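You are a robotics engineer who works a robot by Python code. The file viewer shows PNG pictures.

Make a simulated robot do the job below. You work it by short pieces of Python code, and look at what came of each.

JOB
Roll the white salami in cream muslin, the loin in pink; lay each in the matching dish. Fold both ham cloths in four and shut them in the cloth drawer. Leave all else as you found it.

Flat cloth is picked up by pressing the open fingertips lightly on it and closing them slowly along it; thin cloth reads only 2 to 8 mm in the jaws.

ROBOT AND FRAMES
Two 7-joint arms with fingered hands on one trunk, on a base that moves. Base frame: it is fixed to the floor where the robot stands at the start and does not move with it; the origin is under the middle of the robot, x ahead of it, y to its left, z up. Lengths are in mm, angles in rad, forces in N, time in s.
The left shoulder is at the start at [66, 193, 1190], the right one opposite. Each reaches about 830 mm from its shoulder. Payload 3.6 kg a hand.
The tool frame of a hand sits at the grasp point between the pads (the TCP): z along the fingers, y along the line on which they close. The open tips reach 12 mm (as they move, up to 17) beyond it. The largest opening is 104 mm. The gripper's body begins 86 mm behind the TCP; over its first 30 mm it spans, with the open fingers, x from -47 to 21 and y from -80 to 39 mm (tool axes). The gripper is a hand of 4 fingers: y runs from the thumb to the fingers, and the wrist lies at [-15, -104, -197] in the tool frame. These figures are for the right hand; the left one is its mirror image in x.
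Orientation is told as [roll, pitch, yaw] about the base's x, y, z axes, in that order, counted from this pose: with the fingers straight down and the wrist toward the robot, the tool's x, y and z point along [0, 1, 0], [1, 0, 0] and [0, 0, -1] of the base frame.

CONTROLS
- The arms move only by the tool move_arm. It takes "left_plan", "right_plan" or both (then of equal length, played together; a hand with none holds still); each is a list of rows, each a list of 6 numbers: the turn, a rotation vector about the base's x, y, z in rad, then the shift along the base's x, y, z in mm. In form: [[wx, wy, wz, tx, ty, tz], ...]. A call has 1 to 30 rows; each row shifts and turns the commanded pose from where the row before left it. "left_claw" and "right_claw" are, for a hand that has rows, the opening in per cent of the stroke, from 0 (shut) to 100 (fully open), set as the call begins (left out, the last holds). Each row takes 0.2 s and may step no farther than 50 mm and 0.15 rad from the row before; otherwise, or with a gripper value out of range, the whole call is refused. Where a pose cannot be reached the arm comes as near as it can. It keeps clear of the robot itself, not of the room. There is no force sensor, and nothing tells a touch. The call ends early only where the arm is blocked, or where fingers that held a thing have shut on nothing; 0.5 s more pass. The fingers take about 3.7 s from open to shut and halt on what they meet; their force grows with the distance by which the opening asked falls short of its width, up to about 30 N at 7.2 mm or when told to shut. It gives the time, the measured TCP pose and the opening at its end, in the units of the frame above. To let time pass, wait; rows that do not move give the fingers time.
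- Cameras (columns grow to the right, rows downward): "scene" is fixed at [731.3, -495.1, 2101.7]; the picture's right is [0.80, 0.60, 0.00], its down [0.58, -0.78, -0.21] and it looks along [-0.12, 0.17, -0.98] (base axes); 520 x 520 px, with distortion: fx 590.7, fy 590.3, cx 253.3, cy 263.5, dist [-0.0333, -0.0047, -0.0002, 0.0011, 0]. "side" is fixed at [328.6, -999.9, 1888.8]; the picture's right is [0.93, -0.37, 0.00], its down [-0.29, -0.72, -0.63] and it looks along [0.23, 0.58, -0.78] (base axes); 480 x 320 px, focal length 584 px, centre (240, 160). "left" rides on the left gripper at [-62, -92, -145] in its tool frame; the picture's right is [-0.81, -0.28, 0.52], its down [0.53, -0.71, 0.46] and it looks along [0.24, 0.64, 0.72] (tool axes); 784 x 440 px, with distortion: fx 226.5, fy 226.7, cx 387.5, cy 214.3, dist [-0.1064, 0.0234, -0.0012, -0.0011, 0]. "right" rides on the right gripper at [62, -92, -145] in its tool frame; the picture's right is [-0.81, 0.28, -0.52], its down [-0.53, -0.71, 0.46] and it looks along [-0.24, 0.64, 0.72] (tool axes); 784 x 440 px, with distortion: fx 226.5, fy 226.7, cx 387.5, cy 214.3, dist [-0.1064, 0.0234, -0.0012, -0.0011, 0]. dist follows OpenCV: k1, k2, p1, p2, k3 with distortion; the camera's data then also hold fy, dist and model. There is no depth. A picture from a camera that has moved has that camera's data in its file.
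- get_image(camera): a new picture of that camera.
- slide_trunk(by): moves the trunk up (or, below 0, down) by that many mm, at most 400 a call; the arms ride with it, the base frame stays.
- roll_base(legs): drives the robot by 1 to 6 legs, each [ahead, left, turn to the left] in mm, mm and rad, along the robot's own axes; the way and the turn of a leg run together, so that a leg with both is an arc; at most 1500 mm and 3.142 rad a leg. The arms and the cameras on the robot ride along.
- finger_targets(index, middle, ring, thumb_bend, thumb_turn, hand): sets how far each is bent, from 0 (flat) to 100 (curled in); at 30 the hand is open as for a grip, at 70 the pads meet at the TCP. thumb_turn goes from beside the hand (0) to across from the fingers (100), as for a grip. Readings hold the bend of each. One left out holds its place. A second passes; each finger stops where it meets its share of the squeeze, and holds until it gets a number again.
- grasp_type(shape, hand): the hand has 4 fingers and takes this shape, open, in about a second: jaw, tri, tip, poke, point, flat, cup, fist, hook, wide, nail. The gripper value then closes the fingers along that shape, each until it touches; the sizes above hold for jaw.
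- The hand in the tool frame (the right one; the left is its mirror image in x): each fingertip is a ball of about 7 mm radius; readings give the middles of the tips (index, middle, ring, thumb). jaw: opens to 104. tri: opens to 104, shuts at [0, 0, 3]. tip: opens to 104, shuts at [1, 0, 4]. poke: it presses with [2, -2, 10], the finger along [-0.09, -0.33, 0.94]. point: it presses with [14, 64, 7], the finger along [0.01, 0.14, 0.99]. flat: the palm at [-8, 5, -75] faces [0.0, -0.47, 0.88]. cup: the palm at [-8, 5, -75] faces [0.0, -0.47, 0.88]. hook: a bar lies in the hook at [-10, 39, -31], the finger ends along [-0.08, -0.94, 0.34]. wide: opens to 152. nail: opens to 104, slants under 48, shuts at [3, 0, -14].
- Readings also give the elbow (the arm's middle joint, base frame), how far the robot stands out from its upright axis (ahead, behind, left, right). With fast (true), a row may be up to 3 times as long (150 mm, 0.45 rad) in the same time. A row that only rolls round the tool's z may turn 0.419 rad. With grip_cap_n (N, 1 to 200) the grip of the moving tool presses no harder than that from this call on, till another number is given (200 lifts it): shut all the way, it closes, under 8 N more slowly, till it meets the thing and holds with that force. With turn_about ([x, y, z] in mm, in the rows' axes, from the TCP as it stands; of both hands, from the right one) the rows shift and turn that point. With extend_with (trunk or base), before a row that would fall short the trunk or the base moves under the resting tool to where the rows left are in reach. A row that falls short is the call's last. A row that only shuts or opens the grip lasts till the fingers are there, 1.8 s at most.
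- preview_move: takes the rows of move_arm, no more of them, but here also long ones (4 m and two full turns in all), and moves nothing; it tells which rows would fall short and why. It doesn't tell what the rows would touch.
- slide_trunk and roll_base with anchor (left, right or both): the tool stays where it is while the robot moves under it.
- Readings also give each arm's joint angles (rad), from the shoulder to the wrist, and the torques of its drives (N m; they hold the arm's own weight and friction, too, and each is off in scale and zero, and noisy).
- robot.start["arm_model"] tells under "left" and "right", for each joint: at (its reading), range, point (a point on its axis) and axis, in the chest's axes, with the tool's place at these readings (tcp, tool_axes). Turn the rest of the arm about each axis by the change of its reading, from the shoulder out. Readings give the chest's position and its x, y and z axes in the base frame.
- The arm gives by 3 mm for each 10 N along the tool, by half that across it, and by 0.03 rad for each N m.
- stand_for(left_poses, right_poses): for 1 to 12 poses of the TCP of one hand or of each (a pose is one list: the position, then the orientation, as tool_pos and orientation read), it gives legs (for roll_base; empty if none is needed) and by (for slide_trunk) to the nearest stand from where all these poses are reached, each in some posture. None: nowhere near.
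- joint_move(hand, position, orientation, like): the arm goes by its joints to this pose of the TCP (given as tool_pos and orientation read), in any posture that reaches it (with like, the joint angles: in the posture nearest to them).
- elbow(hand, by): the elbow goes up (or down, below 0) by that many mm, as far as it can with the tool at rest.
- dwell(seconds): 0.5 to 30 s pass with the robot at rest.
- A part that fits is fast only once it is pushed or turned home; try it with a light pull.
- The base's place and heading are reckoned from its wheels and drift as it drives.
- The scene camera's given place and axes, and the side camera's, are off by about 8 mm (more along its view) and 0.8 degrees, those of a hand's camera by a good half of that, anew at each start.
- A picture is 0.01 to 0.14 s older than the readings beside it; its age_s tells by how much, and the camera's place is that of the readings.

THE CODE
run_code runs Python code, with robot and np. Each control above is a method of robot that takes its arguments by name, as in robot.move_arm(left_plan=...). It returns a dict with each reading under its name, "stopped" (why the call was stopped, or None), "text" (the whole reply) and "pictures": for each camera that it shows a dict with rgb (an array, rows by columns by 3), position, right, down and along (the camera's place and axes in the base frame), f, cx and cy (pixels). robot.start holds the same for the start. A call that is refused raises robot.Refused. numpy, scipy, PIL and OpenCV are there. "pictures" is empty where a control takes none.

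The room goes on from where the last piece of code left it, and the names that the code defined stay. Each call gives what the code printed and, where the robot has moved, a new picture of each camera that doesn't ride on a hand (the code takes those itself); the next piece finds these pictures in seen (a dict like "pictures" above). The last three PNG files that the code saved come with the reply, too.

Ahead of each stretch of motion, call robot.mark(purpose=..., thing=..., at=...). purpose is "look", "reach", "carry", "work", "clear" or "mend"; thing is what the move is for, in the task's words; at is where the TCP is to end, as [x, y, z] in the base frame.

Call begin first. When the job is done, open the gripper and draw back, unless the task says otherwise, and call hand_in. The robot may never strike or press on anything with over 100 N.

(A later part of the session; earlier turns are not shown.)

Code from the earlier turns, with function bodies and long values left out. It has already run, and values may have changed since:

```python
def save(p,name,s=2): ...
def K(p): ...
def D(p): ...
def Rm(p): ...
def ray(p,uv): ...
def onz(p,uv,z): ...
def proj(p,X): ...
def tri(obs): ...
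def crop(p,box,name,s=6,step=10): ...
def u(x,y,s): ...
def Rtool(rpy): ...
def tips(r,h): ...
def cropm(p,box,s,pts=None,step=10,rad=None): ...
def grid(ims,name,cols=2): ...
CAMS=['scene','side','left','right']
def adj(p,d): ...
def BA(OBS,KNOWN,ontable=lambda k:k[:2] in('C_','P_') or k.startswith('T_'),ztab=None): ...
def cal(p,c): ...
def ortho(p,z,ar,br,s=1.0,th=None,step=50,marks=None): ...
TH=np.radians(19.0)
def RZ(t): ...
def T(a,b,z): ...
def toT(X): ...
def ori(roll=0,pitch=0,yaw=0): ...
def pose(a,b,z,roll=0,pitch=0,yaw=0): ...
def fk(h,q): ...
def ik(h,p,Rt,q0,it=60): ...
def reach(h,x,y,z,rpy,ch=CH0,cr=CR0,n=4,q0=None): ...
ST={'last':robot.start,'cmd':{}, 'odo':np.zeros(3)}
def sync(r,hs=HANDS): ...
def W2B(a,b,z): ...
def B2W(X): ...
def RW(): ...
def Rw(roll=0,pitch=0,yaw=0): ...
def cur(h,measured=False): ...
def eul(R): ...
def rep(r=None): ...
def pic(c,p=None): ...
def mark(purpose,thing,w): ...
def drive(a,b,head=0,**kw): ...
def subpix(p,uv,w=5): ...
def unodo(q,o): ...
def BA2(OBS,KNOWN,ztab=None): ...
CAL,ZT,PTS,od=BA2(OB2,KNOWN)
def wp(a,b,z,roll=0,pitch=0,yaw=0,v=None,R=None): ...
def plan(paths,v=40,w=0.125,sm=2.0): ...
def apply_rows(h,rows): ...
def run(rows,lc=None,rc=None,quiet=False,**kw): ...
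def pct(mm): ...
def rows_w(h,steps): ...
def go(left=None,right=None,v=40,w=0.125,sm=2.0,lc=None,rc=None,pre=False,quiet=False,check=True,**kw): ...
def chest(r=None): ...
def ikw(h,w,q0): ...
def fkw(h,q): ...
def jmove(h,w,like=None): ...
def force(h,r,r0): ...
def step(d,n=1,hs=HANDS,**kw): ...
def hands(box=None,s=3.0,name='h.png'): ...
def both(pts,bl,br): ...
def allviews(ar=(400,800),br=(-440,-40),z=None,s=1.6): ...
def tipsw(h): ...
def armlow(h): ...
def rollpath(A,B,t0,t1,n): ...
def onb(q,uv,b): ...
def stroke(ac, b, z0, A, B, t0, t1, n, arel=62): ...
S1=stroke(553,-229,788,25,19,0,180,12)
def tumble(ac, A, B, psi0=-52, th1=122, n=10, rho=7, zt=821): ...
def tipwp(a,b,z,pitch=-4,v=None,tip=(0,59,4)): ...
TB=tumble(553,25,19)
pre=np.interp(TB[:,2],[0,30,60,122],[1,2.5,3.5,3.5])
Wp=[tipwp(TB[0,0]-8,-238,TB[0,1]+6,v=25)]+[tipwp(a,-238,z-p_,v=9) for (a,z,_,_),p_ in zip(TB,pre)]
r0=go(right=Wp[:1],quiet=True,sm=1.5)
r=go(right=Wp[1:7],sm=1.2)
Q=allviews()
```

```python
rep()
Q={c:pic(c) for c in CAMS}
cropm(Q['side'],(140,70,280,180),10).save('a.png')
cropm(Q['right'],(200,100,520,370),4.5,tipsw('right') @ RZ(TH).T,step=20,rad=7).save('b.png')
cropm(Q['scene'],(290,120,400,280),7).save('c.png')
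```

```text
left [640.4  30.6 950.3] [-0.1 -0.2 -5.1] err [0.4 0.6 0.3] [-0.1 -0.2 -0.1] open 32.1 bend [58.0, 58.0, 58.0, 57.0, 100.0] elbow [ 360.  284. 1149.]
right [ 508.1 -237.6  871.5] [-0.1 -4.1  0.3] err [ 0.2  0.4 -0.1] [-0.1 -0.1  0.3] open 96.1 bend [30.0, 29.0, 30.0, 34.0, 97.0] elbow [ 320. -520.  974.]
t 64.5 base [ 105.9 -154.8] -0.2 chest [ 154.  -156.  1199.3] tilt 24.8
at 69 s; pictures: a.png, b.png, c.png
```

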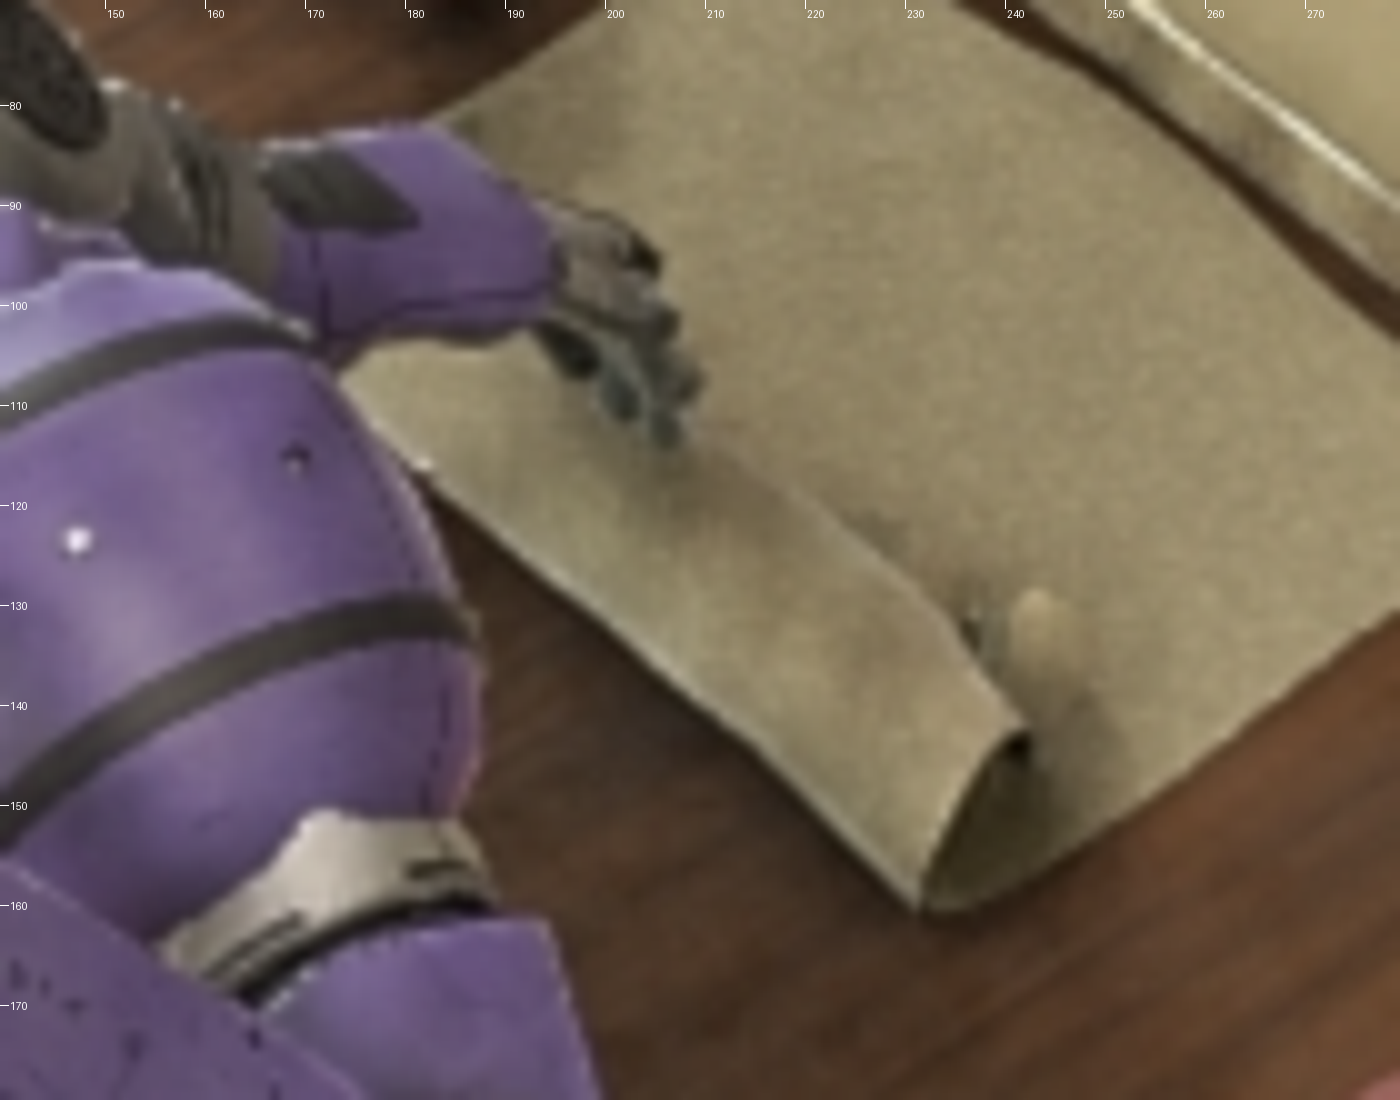

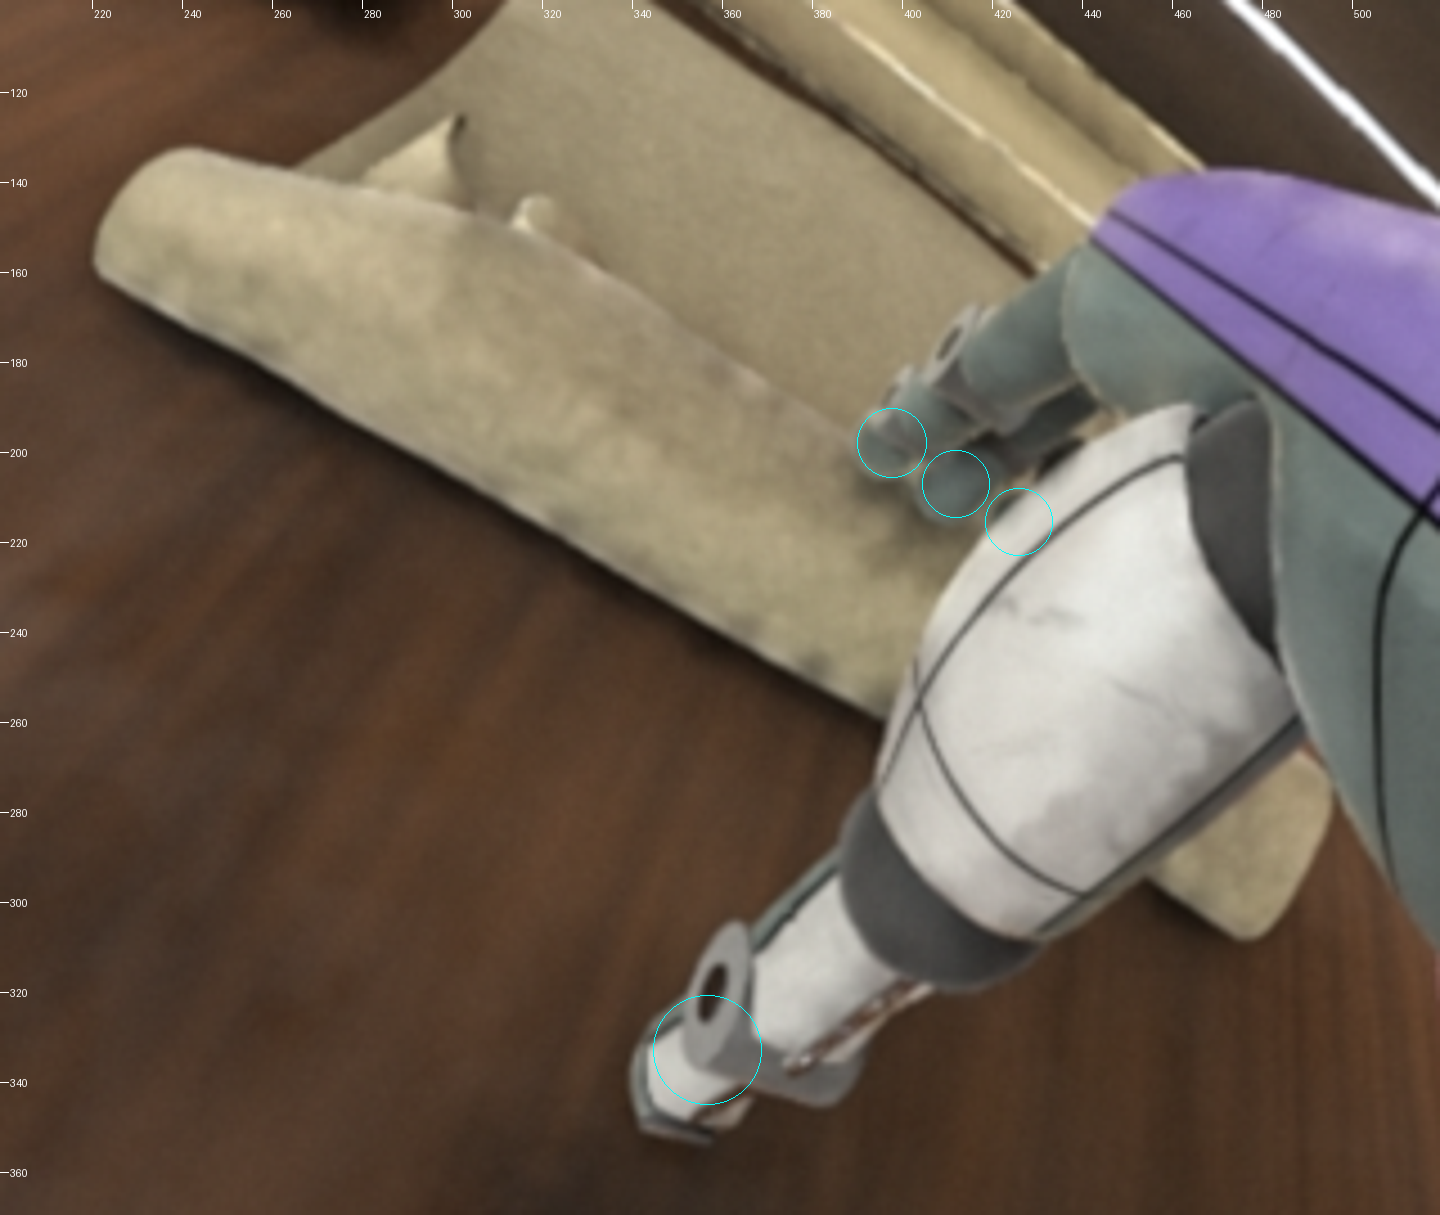

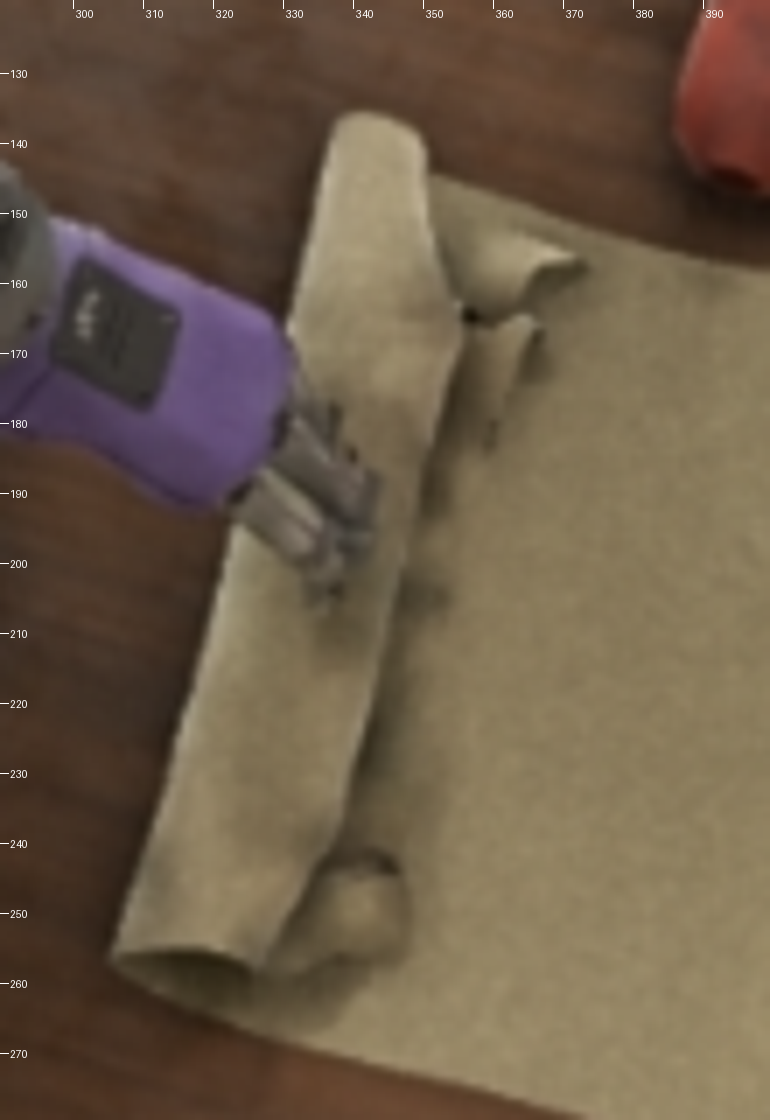

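```python
def gw(a,b,z,pitch,v=None,yaw=0):   # grip line's middle at (a,b,z)
    R=Rw(0,pitch,yaw);return (np.array([a,b,z],float)-R@np.array([0,0,3.5]),R,v)
mark('mend','white salami in cream muslin',(565,-235,843))
A1=[gw(545,-235,888,-10,v=20),gw(565,-235,884,-18,v=20),gw(565,-235,846,-19,v=12)]
A2=[gw(565,-235,841,-19)]
A3=[gw(560,-235,846,-12,v=12),gw(520,-235,848,15,v=14),gw(510,-235,843.5,25,v=10)]
go(right=A1+A2+A3,pre=True)
r0=go(right=A1,rc=72);print(tipsw('right'))
r=run({'right':rows_w('right',[(0,0,0),(0,0,-1.5),(0,0,-1.5),(0,0,-1.5),(0,0,0),(0,0,0)])},rc=0,grip_cap_n=20);print(tipsw('right'),force('right',r,r0))
Q=allviews()
```

```text
15 rows: every row is in reach
left [640.3  30.6 950.4] [-0.1 -0.2 -5.1] err [0.3 0.6 0.4] [-0.1 -0.2 -0.1] open 32.1 bend [58.0, 58.0, 58.0, 57.0, 100.0] elbow [ 360.  284. 1148.]
right [ 564.1 -234.8  849.8] [  0. -19.   0.] err [0.2 0.2 0.5] [ 0. -0.  0.] open 75.9 bend [41.0, 41.0, 41.0, 40.0, 99.0] elbow [ 311. -523.  970.]
t 71.3 base [ 105.9 -154.8] -0.2 chest [ 154.  -156.  1198.8] tilt 24.8
[[ 607.  -228.5  860.5]
 [ 607.3 -245.   860.2]
 [ 606.9 -262.3  863.9]
 [ 522.2 -234.6  833. ]]
left [639.4  30.8 950.5] [-0.2 -0.2 -5.1] err [-0.6  0.8  0.5] [-0.2 -0.2 -0.1] open 32.1 bend [58.0, 58.0, 58.0, 57.0, 100.0] elbow [ 360.  284. 1148.]
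right [ 563.6 -233.4  851.6] [  0.2 -19.1   0.1] err [-0.2  1.6  6.8] [ 0.2 -0.1  0.2] open 37.8 bend [57.0, 56.0, 59.0, 52.0, 100.0] elbow [ 311. -523.  969.]
t 75.0 base [ 105.9 -154.8] -0.2 chest [ 153.  -155.7 1198.8] tilt 24.8
[[ 586.9 -227.6  854.8]
 [ 587.5 -243.8  854.9]
 [ 583.9 -260.1  858.5]
 [ 529.  -233.4  836.1]] [-1.5  0.1 10.9]
at 76 s; pictures: scene, side, a.png, h.png
```

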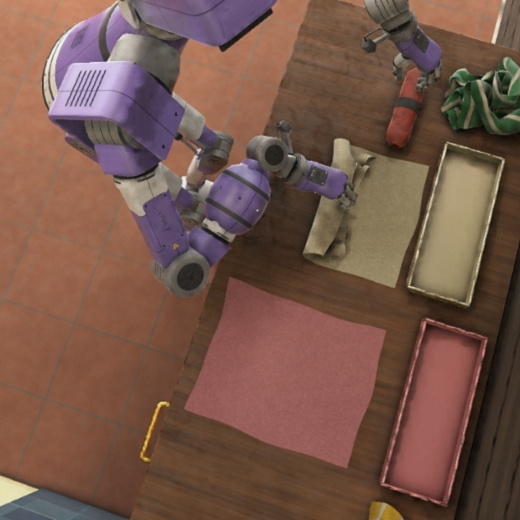

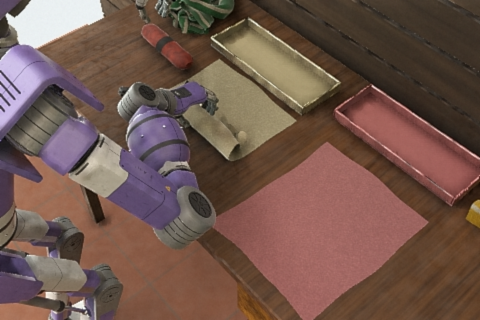

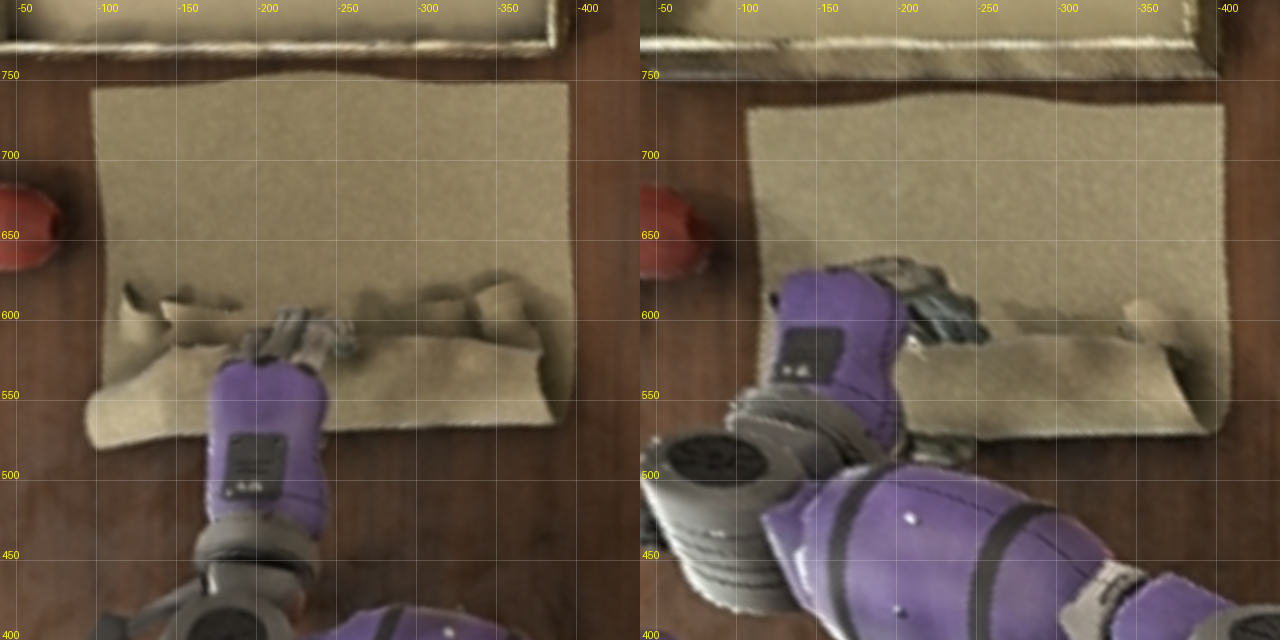

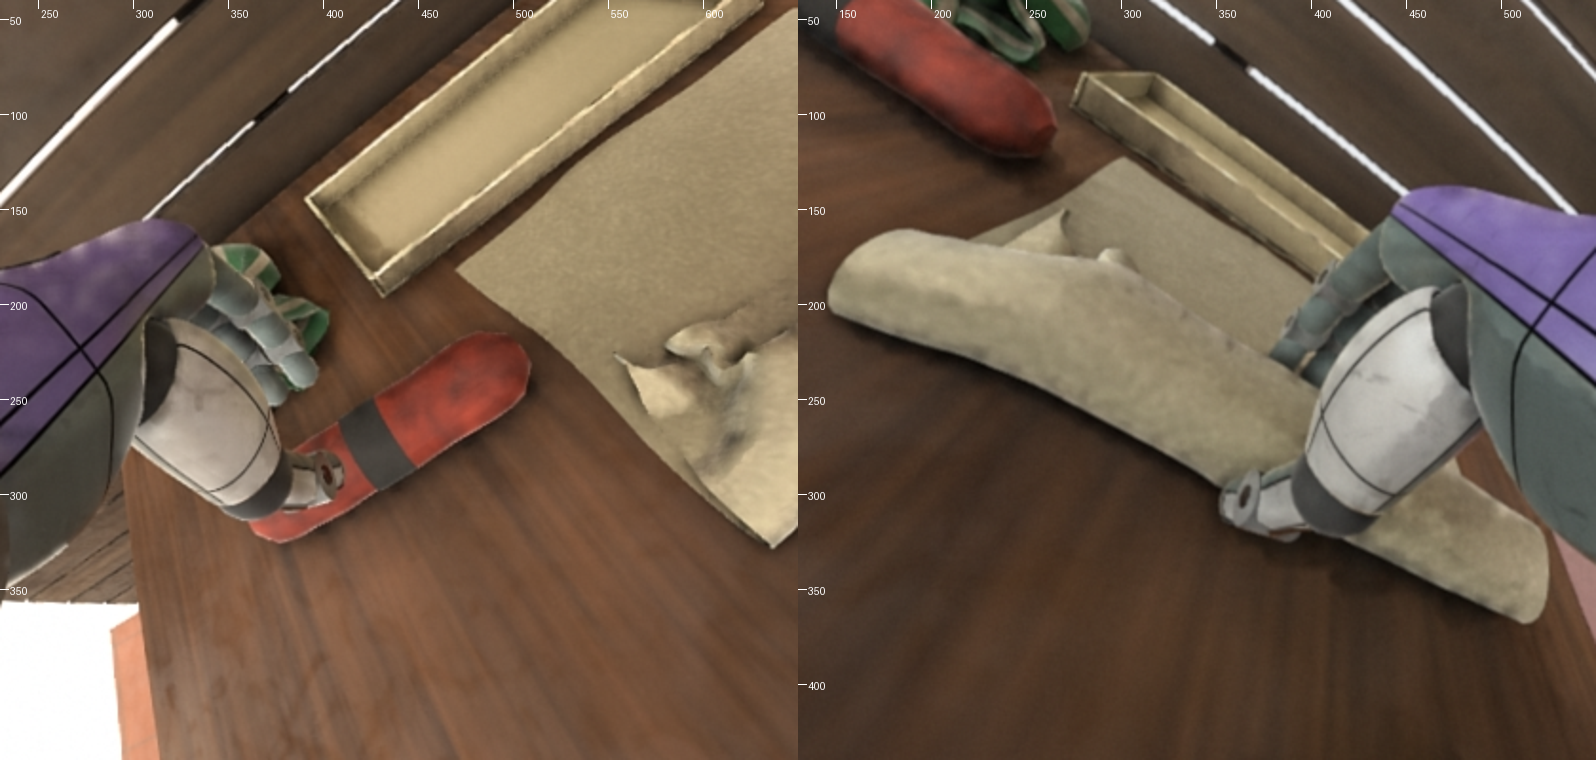

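```python
pm,Rm_=cur('right',True)
C=np.array([559,-235,839.5]);Cl=Rm_.T@(C-pm);print(Cl)
HH=lambda t,A=23.8,B=18.6:np.sqrt(A*A*np.sin(np.radians(t))**2+B*B*np.cos(np.radians(t))**2)
def cw(a,b,z,pitch,Cl,v=None):
    R=Rw(0,pitch,0);return (np.array([a,b,z],float)-R@Cl,R,v)
mark('work','white salami in cream muslin',(530,-235,850))
A3=[cw(a,-235,821+HH(t)-1.5,-19+t,Cl,12) for a,t in [(558,4),(548,15),(535,27),(523,39),(515,50)]]
r=go(right=A3,w=0.1);print(tipsw('right'),force('right',r,r0),r['right_joint angles'])
Q=allviews()
```

```text
[-1.7 -8.3  9.9]
left [640.3  30.6 950.4] [-0.1 -0.2 -5.1] err [0.3 0.6 0.4] [-0.1 -0.2 -0.1] open 32.1 bend [58.0, 58.0, 58.0, 57.0, 100.0] elbow [ 360.  284. 1148.]
right [ 527.5 -233.3  846.5] [-0.1 30.9  0.1] err [ 0.3 -0.   1. ] [-0.1 -0.1  0.2] open 38.6 bend [59.0, 57.0, 60.0, 51.0, 99.0] elbow [ 384. -482. 1002.]
t 79.4 base [ 105.9 -154.8] -0.2 chest [ 153.9 -155.9 1199.1] tilt 24.8
[[ 541.7 -227.3  831.8]
 [ 545.  -243.7  829.8]
 [ 546.3 -261.8  835.6]
 [ 491.5 -232.5  864.8]] [-1.2 -0.1 -2. ] [1.248, 0.517, -0.983, 1.885, 0.862, -1.813, 1.038]
at 81 s; pictures: scene, side, a.png, h.png
```

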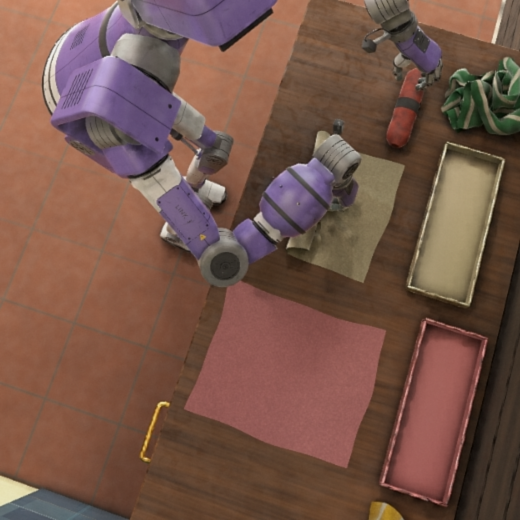

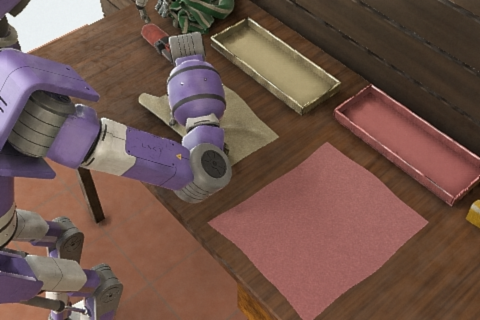

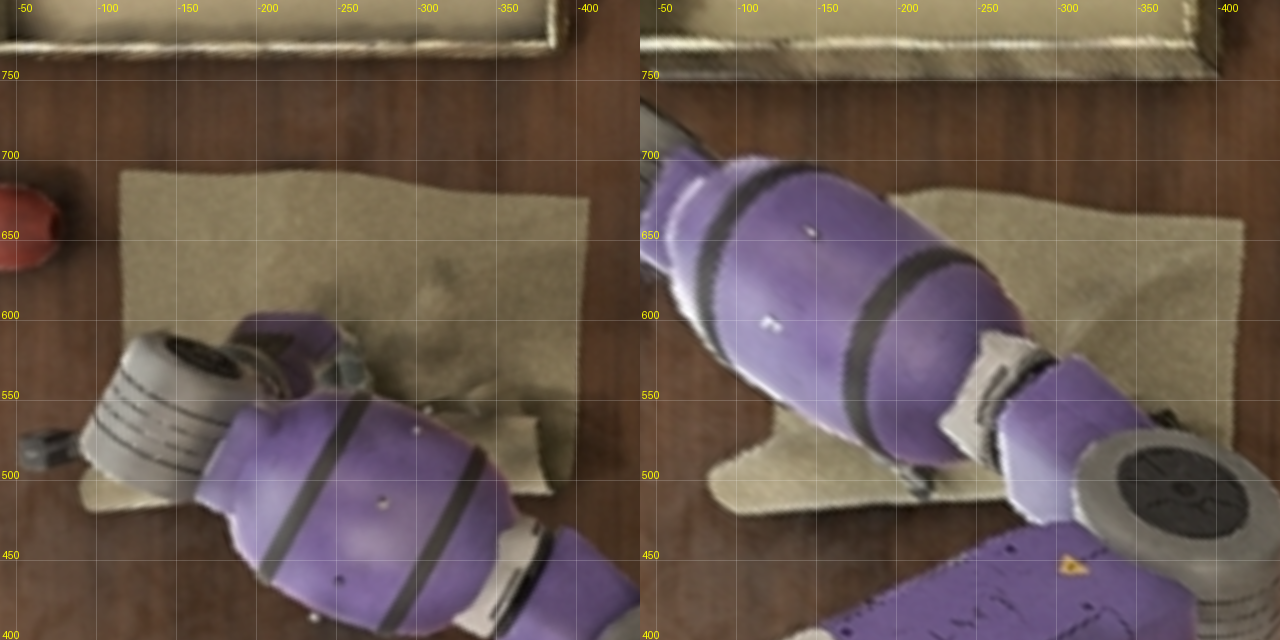

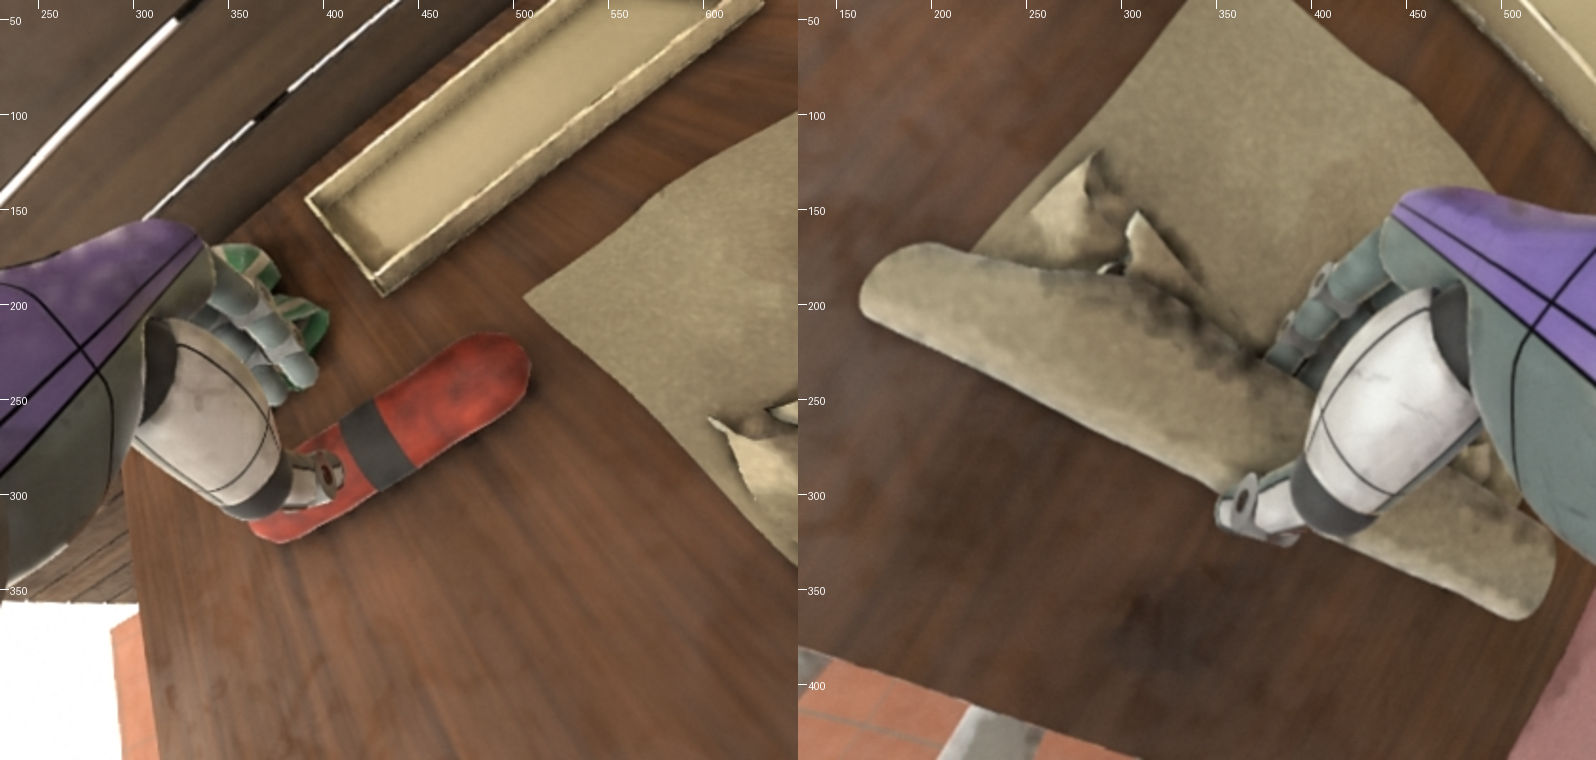

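```python
r=robot.finger_targets(index=53,middle=53,ring=53,hand='right');ST['last']=r;rep(r);print(tipsw('right'),r['right_fingertips'],force('right',r,r0))
Q=allviews()
```

```text
left [640.3  30.6 950.5] [-0.1 -0.2 -5.1] err [0.3 0.6 0.5] [-0.1 -0.2 -0.1] open 32.1 bend [58.0, 58.0, 58.0, 57.0, 100.0] elbow [ 360.  284. 1148.]
right [ 527.3 -233.4  845.6] [-0.2 30.9  0.1] err [ 0.  -0.   0.1] [-0.1 -0.1  0.2] open 55.6 bend [54.0, 53.0, 53.0, 46.0, 99.0] elbow [ 384. -482. 1002.]
t 85.3 base [ 105.8 -154.9] -0.2 chest [ 153.8 -156.  1199.1] tilt 24.8
[[ 549.9 -227.1  827.4]
 [ 550.3 -244.7  827.3]
 [ 553.8 -261.6  829.6]
 [ 488.5 -232.6  865.4]] [[6.2, 28.7, 4.0], [-11.4, 29.1, 3.9], [-28.3, 30.9, 0.2], [0.9, -43.5, 2.9]] [-4.6 -1.  -4.1]
at 85 s; pictures: scene, side, a.png, h.png
```

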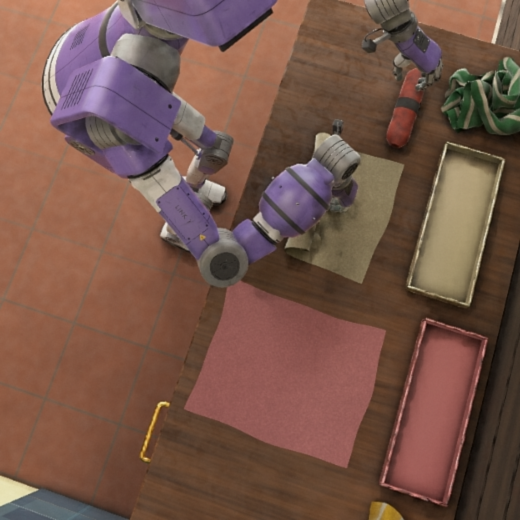

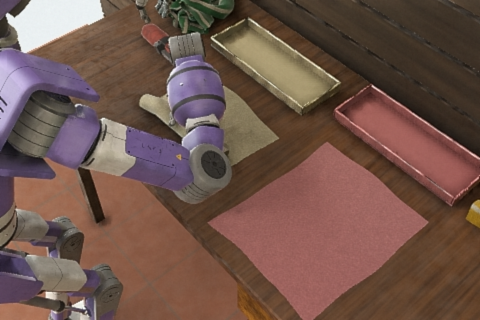

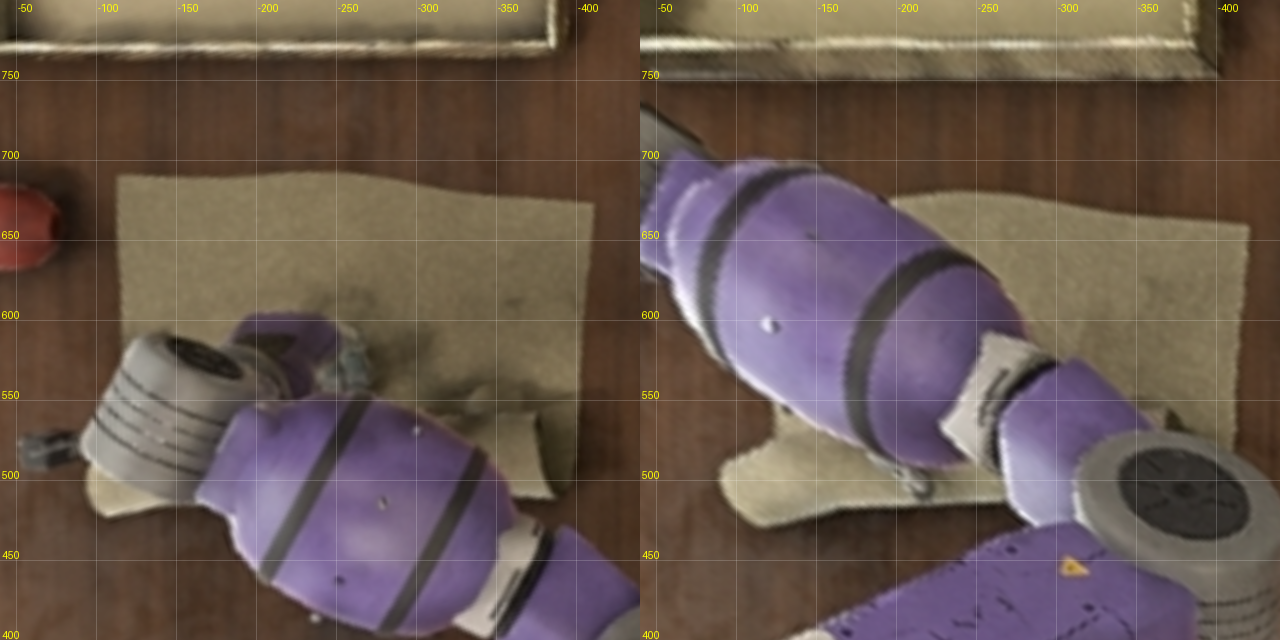

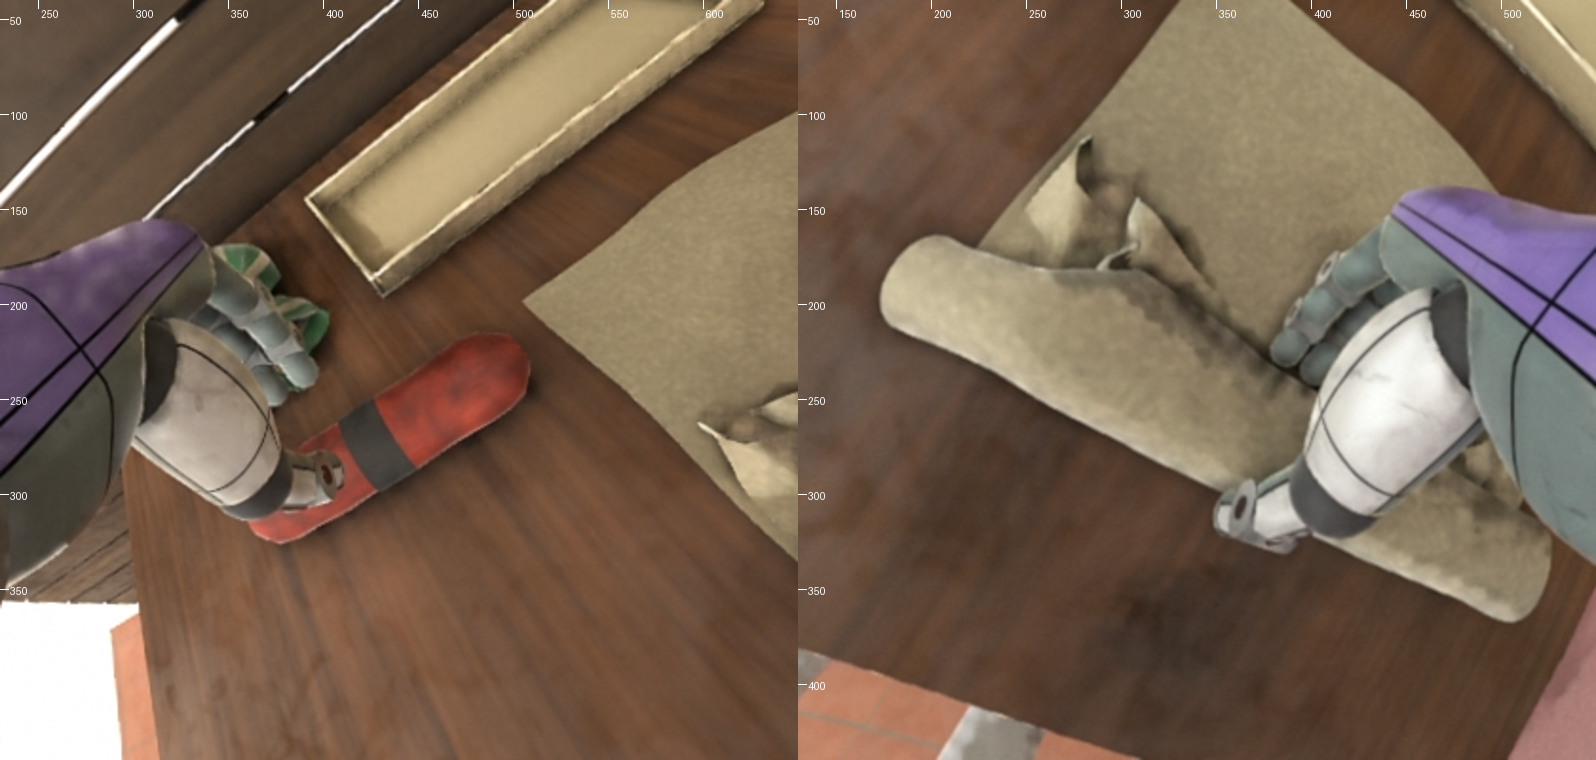

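```python
def tumble2(p0,th0,psi0,th1,ph0,ph1,A=24.2,B=19,n=10,rho=7,phf=lambda f:f):
    th=np.radians(th0);psi=np.radians(psi0);x=0;out=[];N=600;dth=np.radians(th1-th0)/N
    H=lambda t:np.sqrt(A*A*np.sin(t)**2+B*B*np.cos(t)**2)
    ph=np.radians(ph0+(ph1-ph0)*phf(np.linspace(0,1,N+2).clip(0,1)))
    for i in range(N+1):
        be=psi-th;h=H(be);sx,sz=A*A*np.sin(be)/h,B*B*np.cos(be)/h
        px=sx*np.cos(th)+sz*np.sin(th)+rho*np.sin(psi);pz=-sx*np.sin(th)+sz*np.cos(th)+rho*np.cos(psi)
        if i%(N//n)==0: out.append([x+px,821+H(th)+pz,np.degrees(th),np.degrees(psi),np.degrees(ph[i]),x])
        rc=(A*B)**2/h**3;psi+=(dth*rc+rho*(ph[i+1]-ph[i]))/(rc+rho);x+=H(th)*dth;th+=dth
    out=np.array(out)
    if p0 is not None: out[:,5]+=p0-out[0,0];out[:,0]+=p0-out[0,0]
    return out
TB=tumble2(488.5,43,-44,130,31,-14);print(TB)
tt=(0.9,-43.5,2.9)
pre=np.interp(TB[:,2],[43,60,130],[0,2.5,3])
dz0=865.4-TB[0,1];print(dz0)
Wp=[tipwp(x[0],-232.6,x[1]+dz0*(1-i/10)-p_,x[4],v=8,tip=tt) for i,(x,p_) in enumerate(zip(TB,pre))][1:]
mark('work','white salami in cream muslin',Wp[-1][0])
r=go(right=Wp,sm=1.2,w=0.1);print(tipsw('right'),force('right',r,r0))
Q=allviews()
```

```text
[[488.5 864.7  43.  -44.   31.  510.5]
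 [494.1 867.5  51.7 -39.5  26.5 513.8]
 [500.1 870.1  60.4 -35.   22.  517.3]
 [506.4 872.2  69.1 -30.5  17.5 520.8]
 [512.9 873.8  77.8 -25.9  13.  524.5]
 [519.5 874.8  86.5 -21.3   8.5 528.1]
 [526.2 875.4  95.2 -16.7   4.  531.8]
 [532.9 875.4 103.9 -11.9  -0.4 535.4]
 [539.5 874.8 112.6  -7.1  -4.9 539. ]
 [546.  873.8 121.3  -2.1  -9.4 542.6]
 [552.3 872.4 130.    2.9 -13.9 546. ]]
0.7278360654113385
left [640.2  30.7 950.4] [-0.1 -0.2 -5.1] err [0.2 0.7 0.4] [-0.1 -0.2 -0.1] open 32.1 bend [58.0, 58.0, 58.0, 57.0, 100.0] elbow [ 360.  284. 1148.]
right [ 594.2 -233.4  882.1] [ -0.  -13.8   0.1] err [ 0.4  0.1 -0.5] [-0.   0.1  0.1] open 56.7 bend [53.0, 53.0, 53.0, 46.0, 98.0] elbow [ 351. -518.  997.]
t 88.4 base [ 105.9 -154.8] -0.2 chest [ 153.9 -155.9 1198.9] tilt 24.8
[[ 623.5 -227.2  885.7]
 [ 623.5 -244.8  885.3]
 [ 624.4 -261.7  889.3]
 [ 552.7 -232.3  868.5]] [-6.  -0.7  0.8]
at 90 s; pictures: scene, side, a.png, h.png
```

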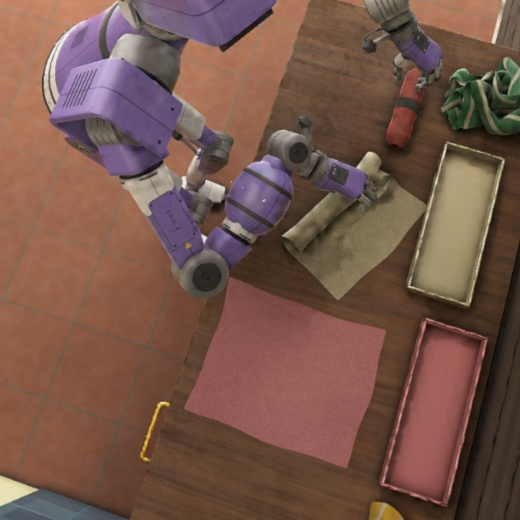

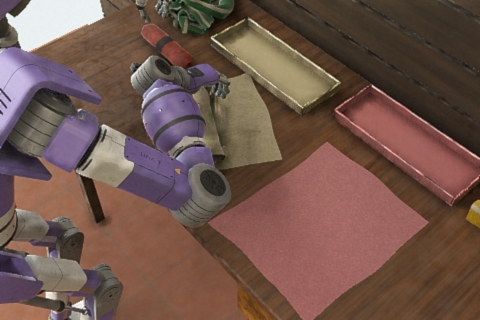

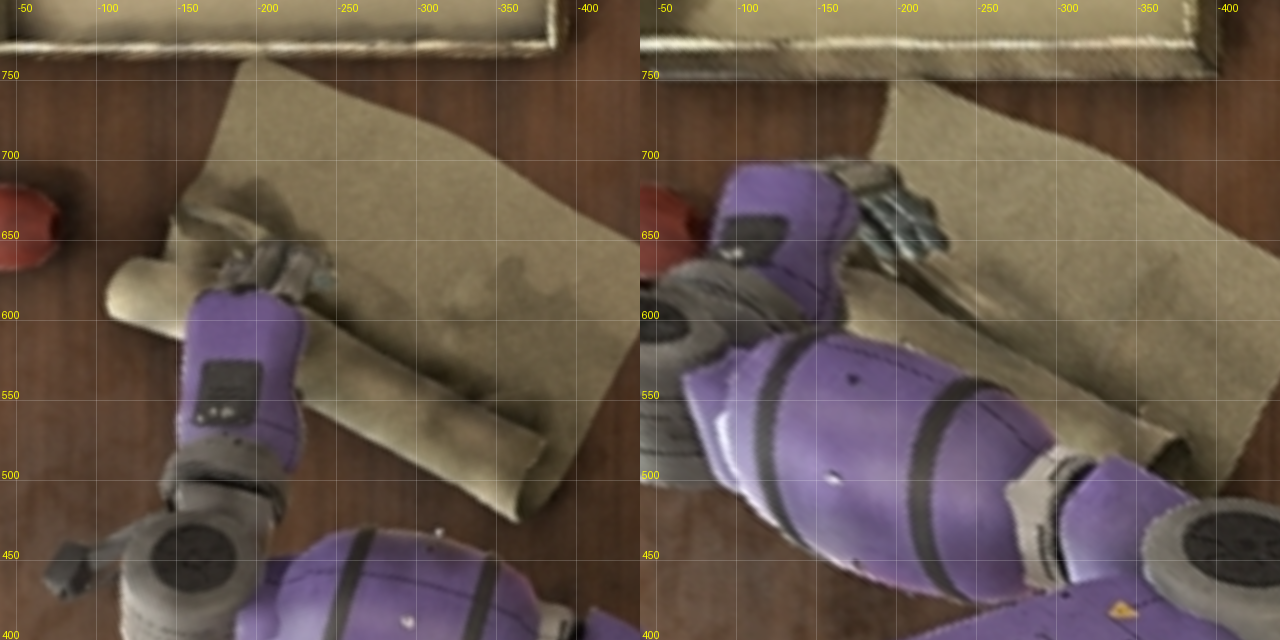

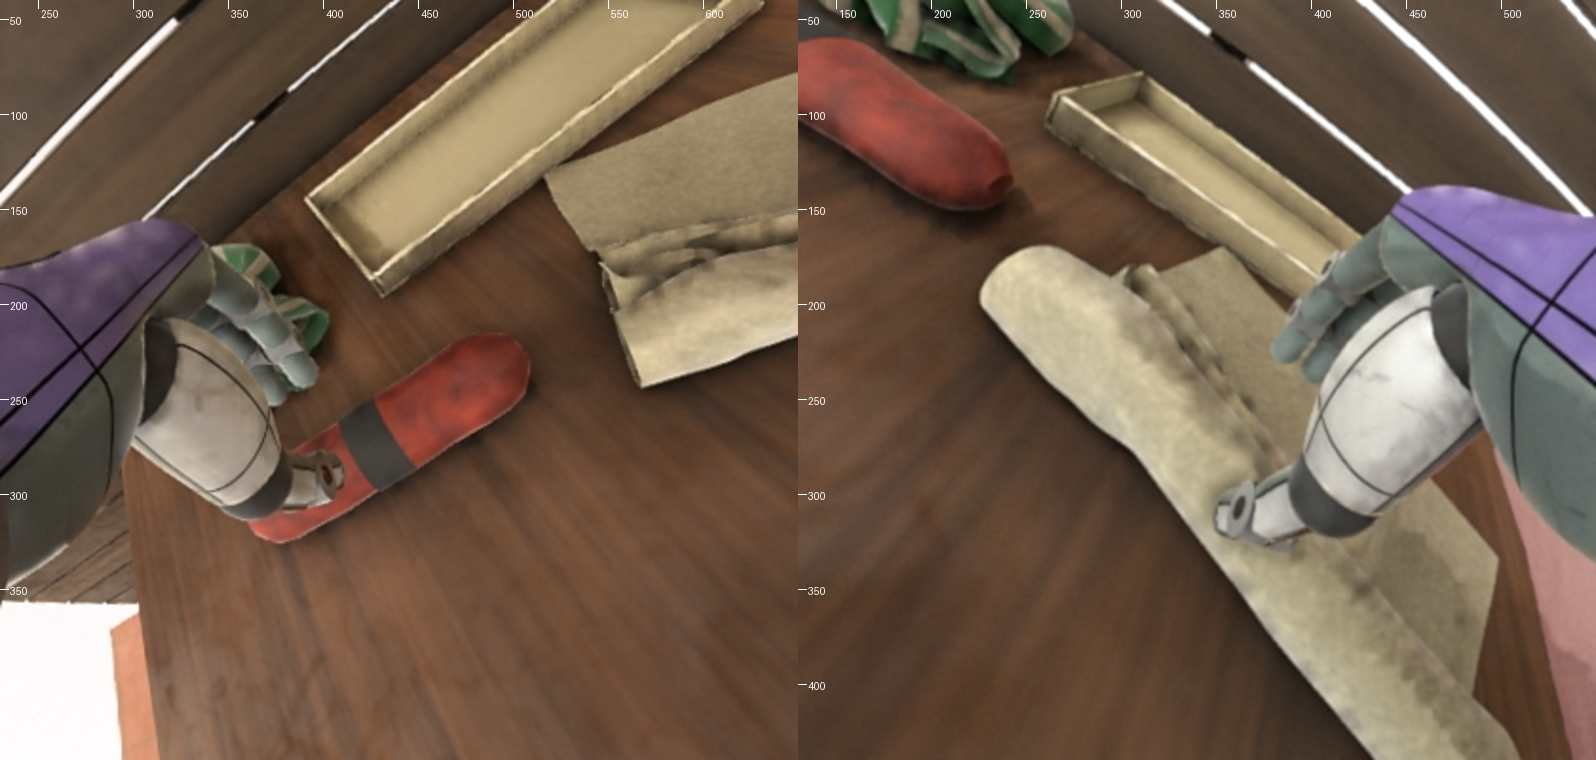

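```python
mark('mend','white salami in cream muslin',(560,-238,845))
r=go(right=[gw(575,-234,892,-12,v=14,yaw=-8),gw(562,-240,892,-4,v=14,yaw=-25)],rc=78,grip_cap_n=20)
Q={c:pic(c) for c in CAMS}
grid([ortho(Q[c],ZT+19,(420,800),(-500,-60),1.7) for c in ['scene','right']],'a.png')
save(Q['right'],'right.png',1.8)
```

```text
left [640.2  30.6 950.1] [-0.1 -0.2 -5.1] err [0.2 0.6 0.1] [-0.1 -0.2 -0.1] open 32.1 bend [58.0, 58.0, 58.0, 57.0, 100.0] elbow [ 360.  284. 1149.]
right [ 562.3 -240.7  894.4] [  0.   -4.  -24.9] err [ 0.5 -0.8 -1.1] [-0.  -0.   0.1] open 81.5 bend [39.0, 39.0, 39.0, 39.0, 99.0] elbow [ 394. -480. 1014.]
t 92.1 base [ 105.8 -154.9] -0.2 chest [ 153.7 -156.  1199.8] tilt 24.7
at 92 s; pictures: scene, side, a.png, right.png
```

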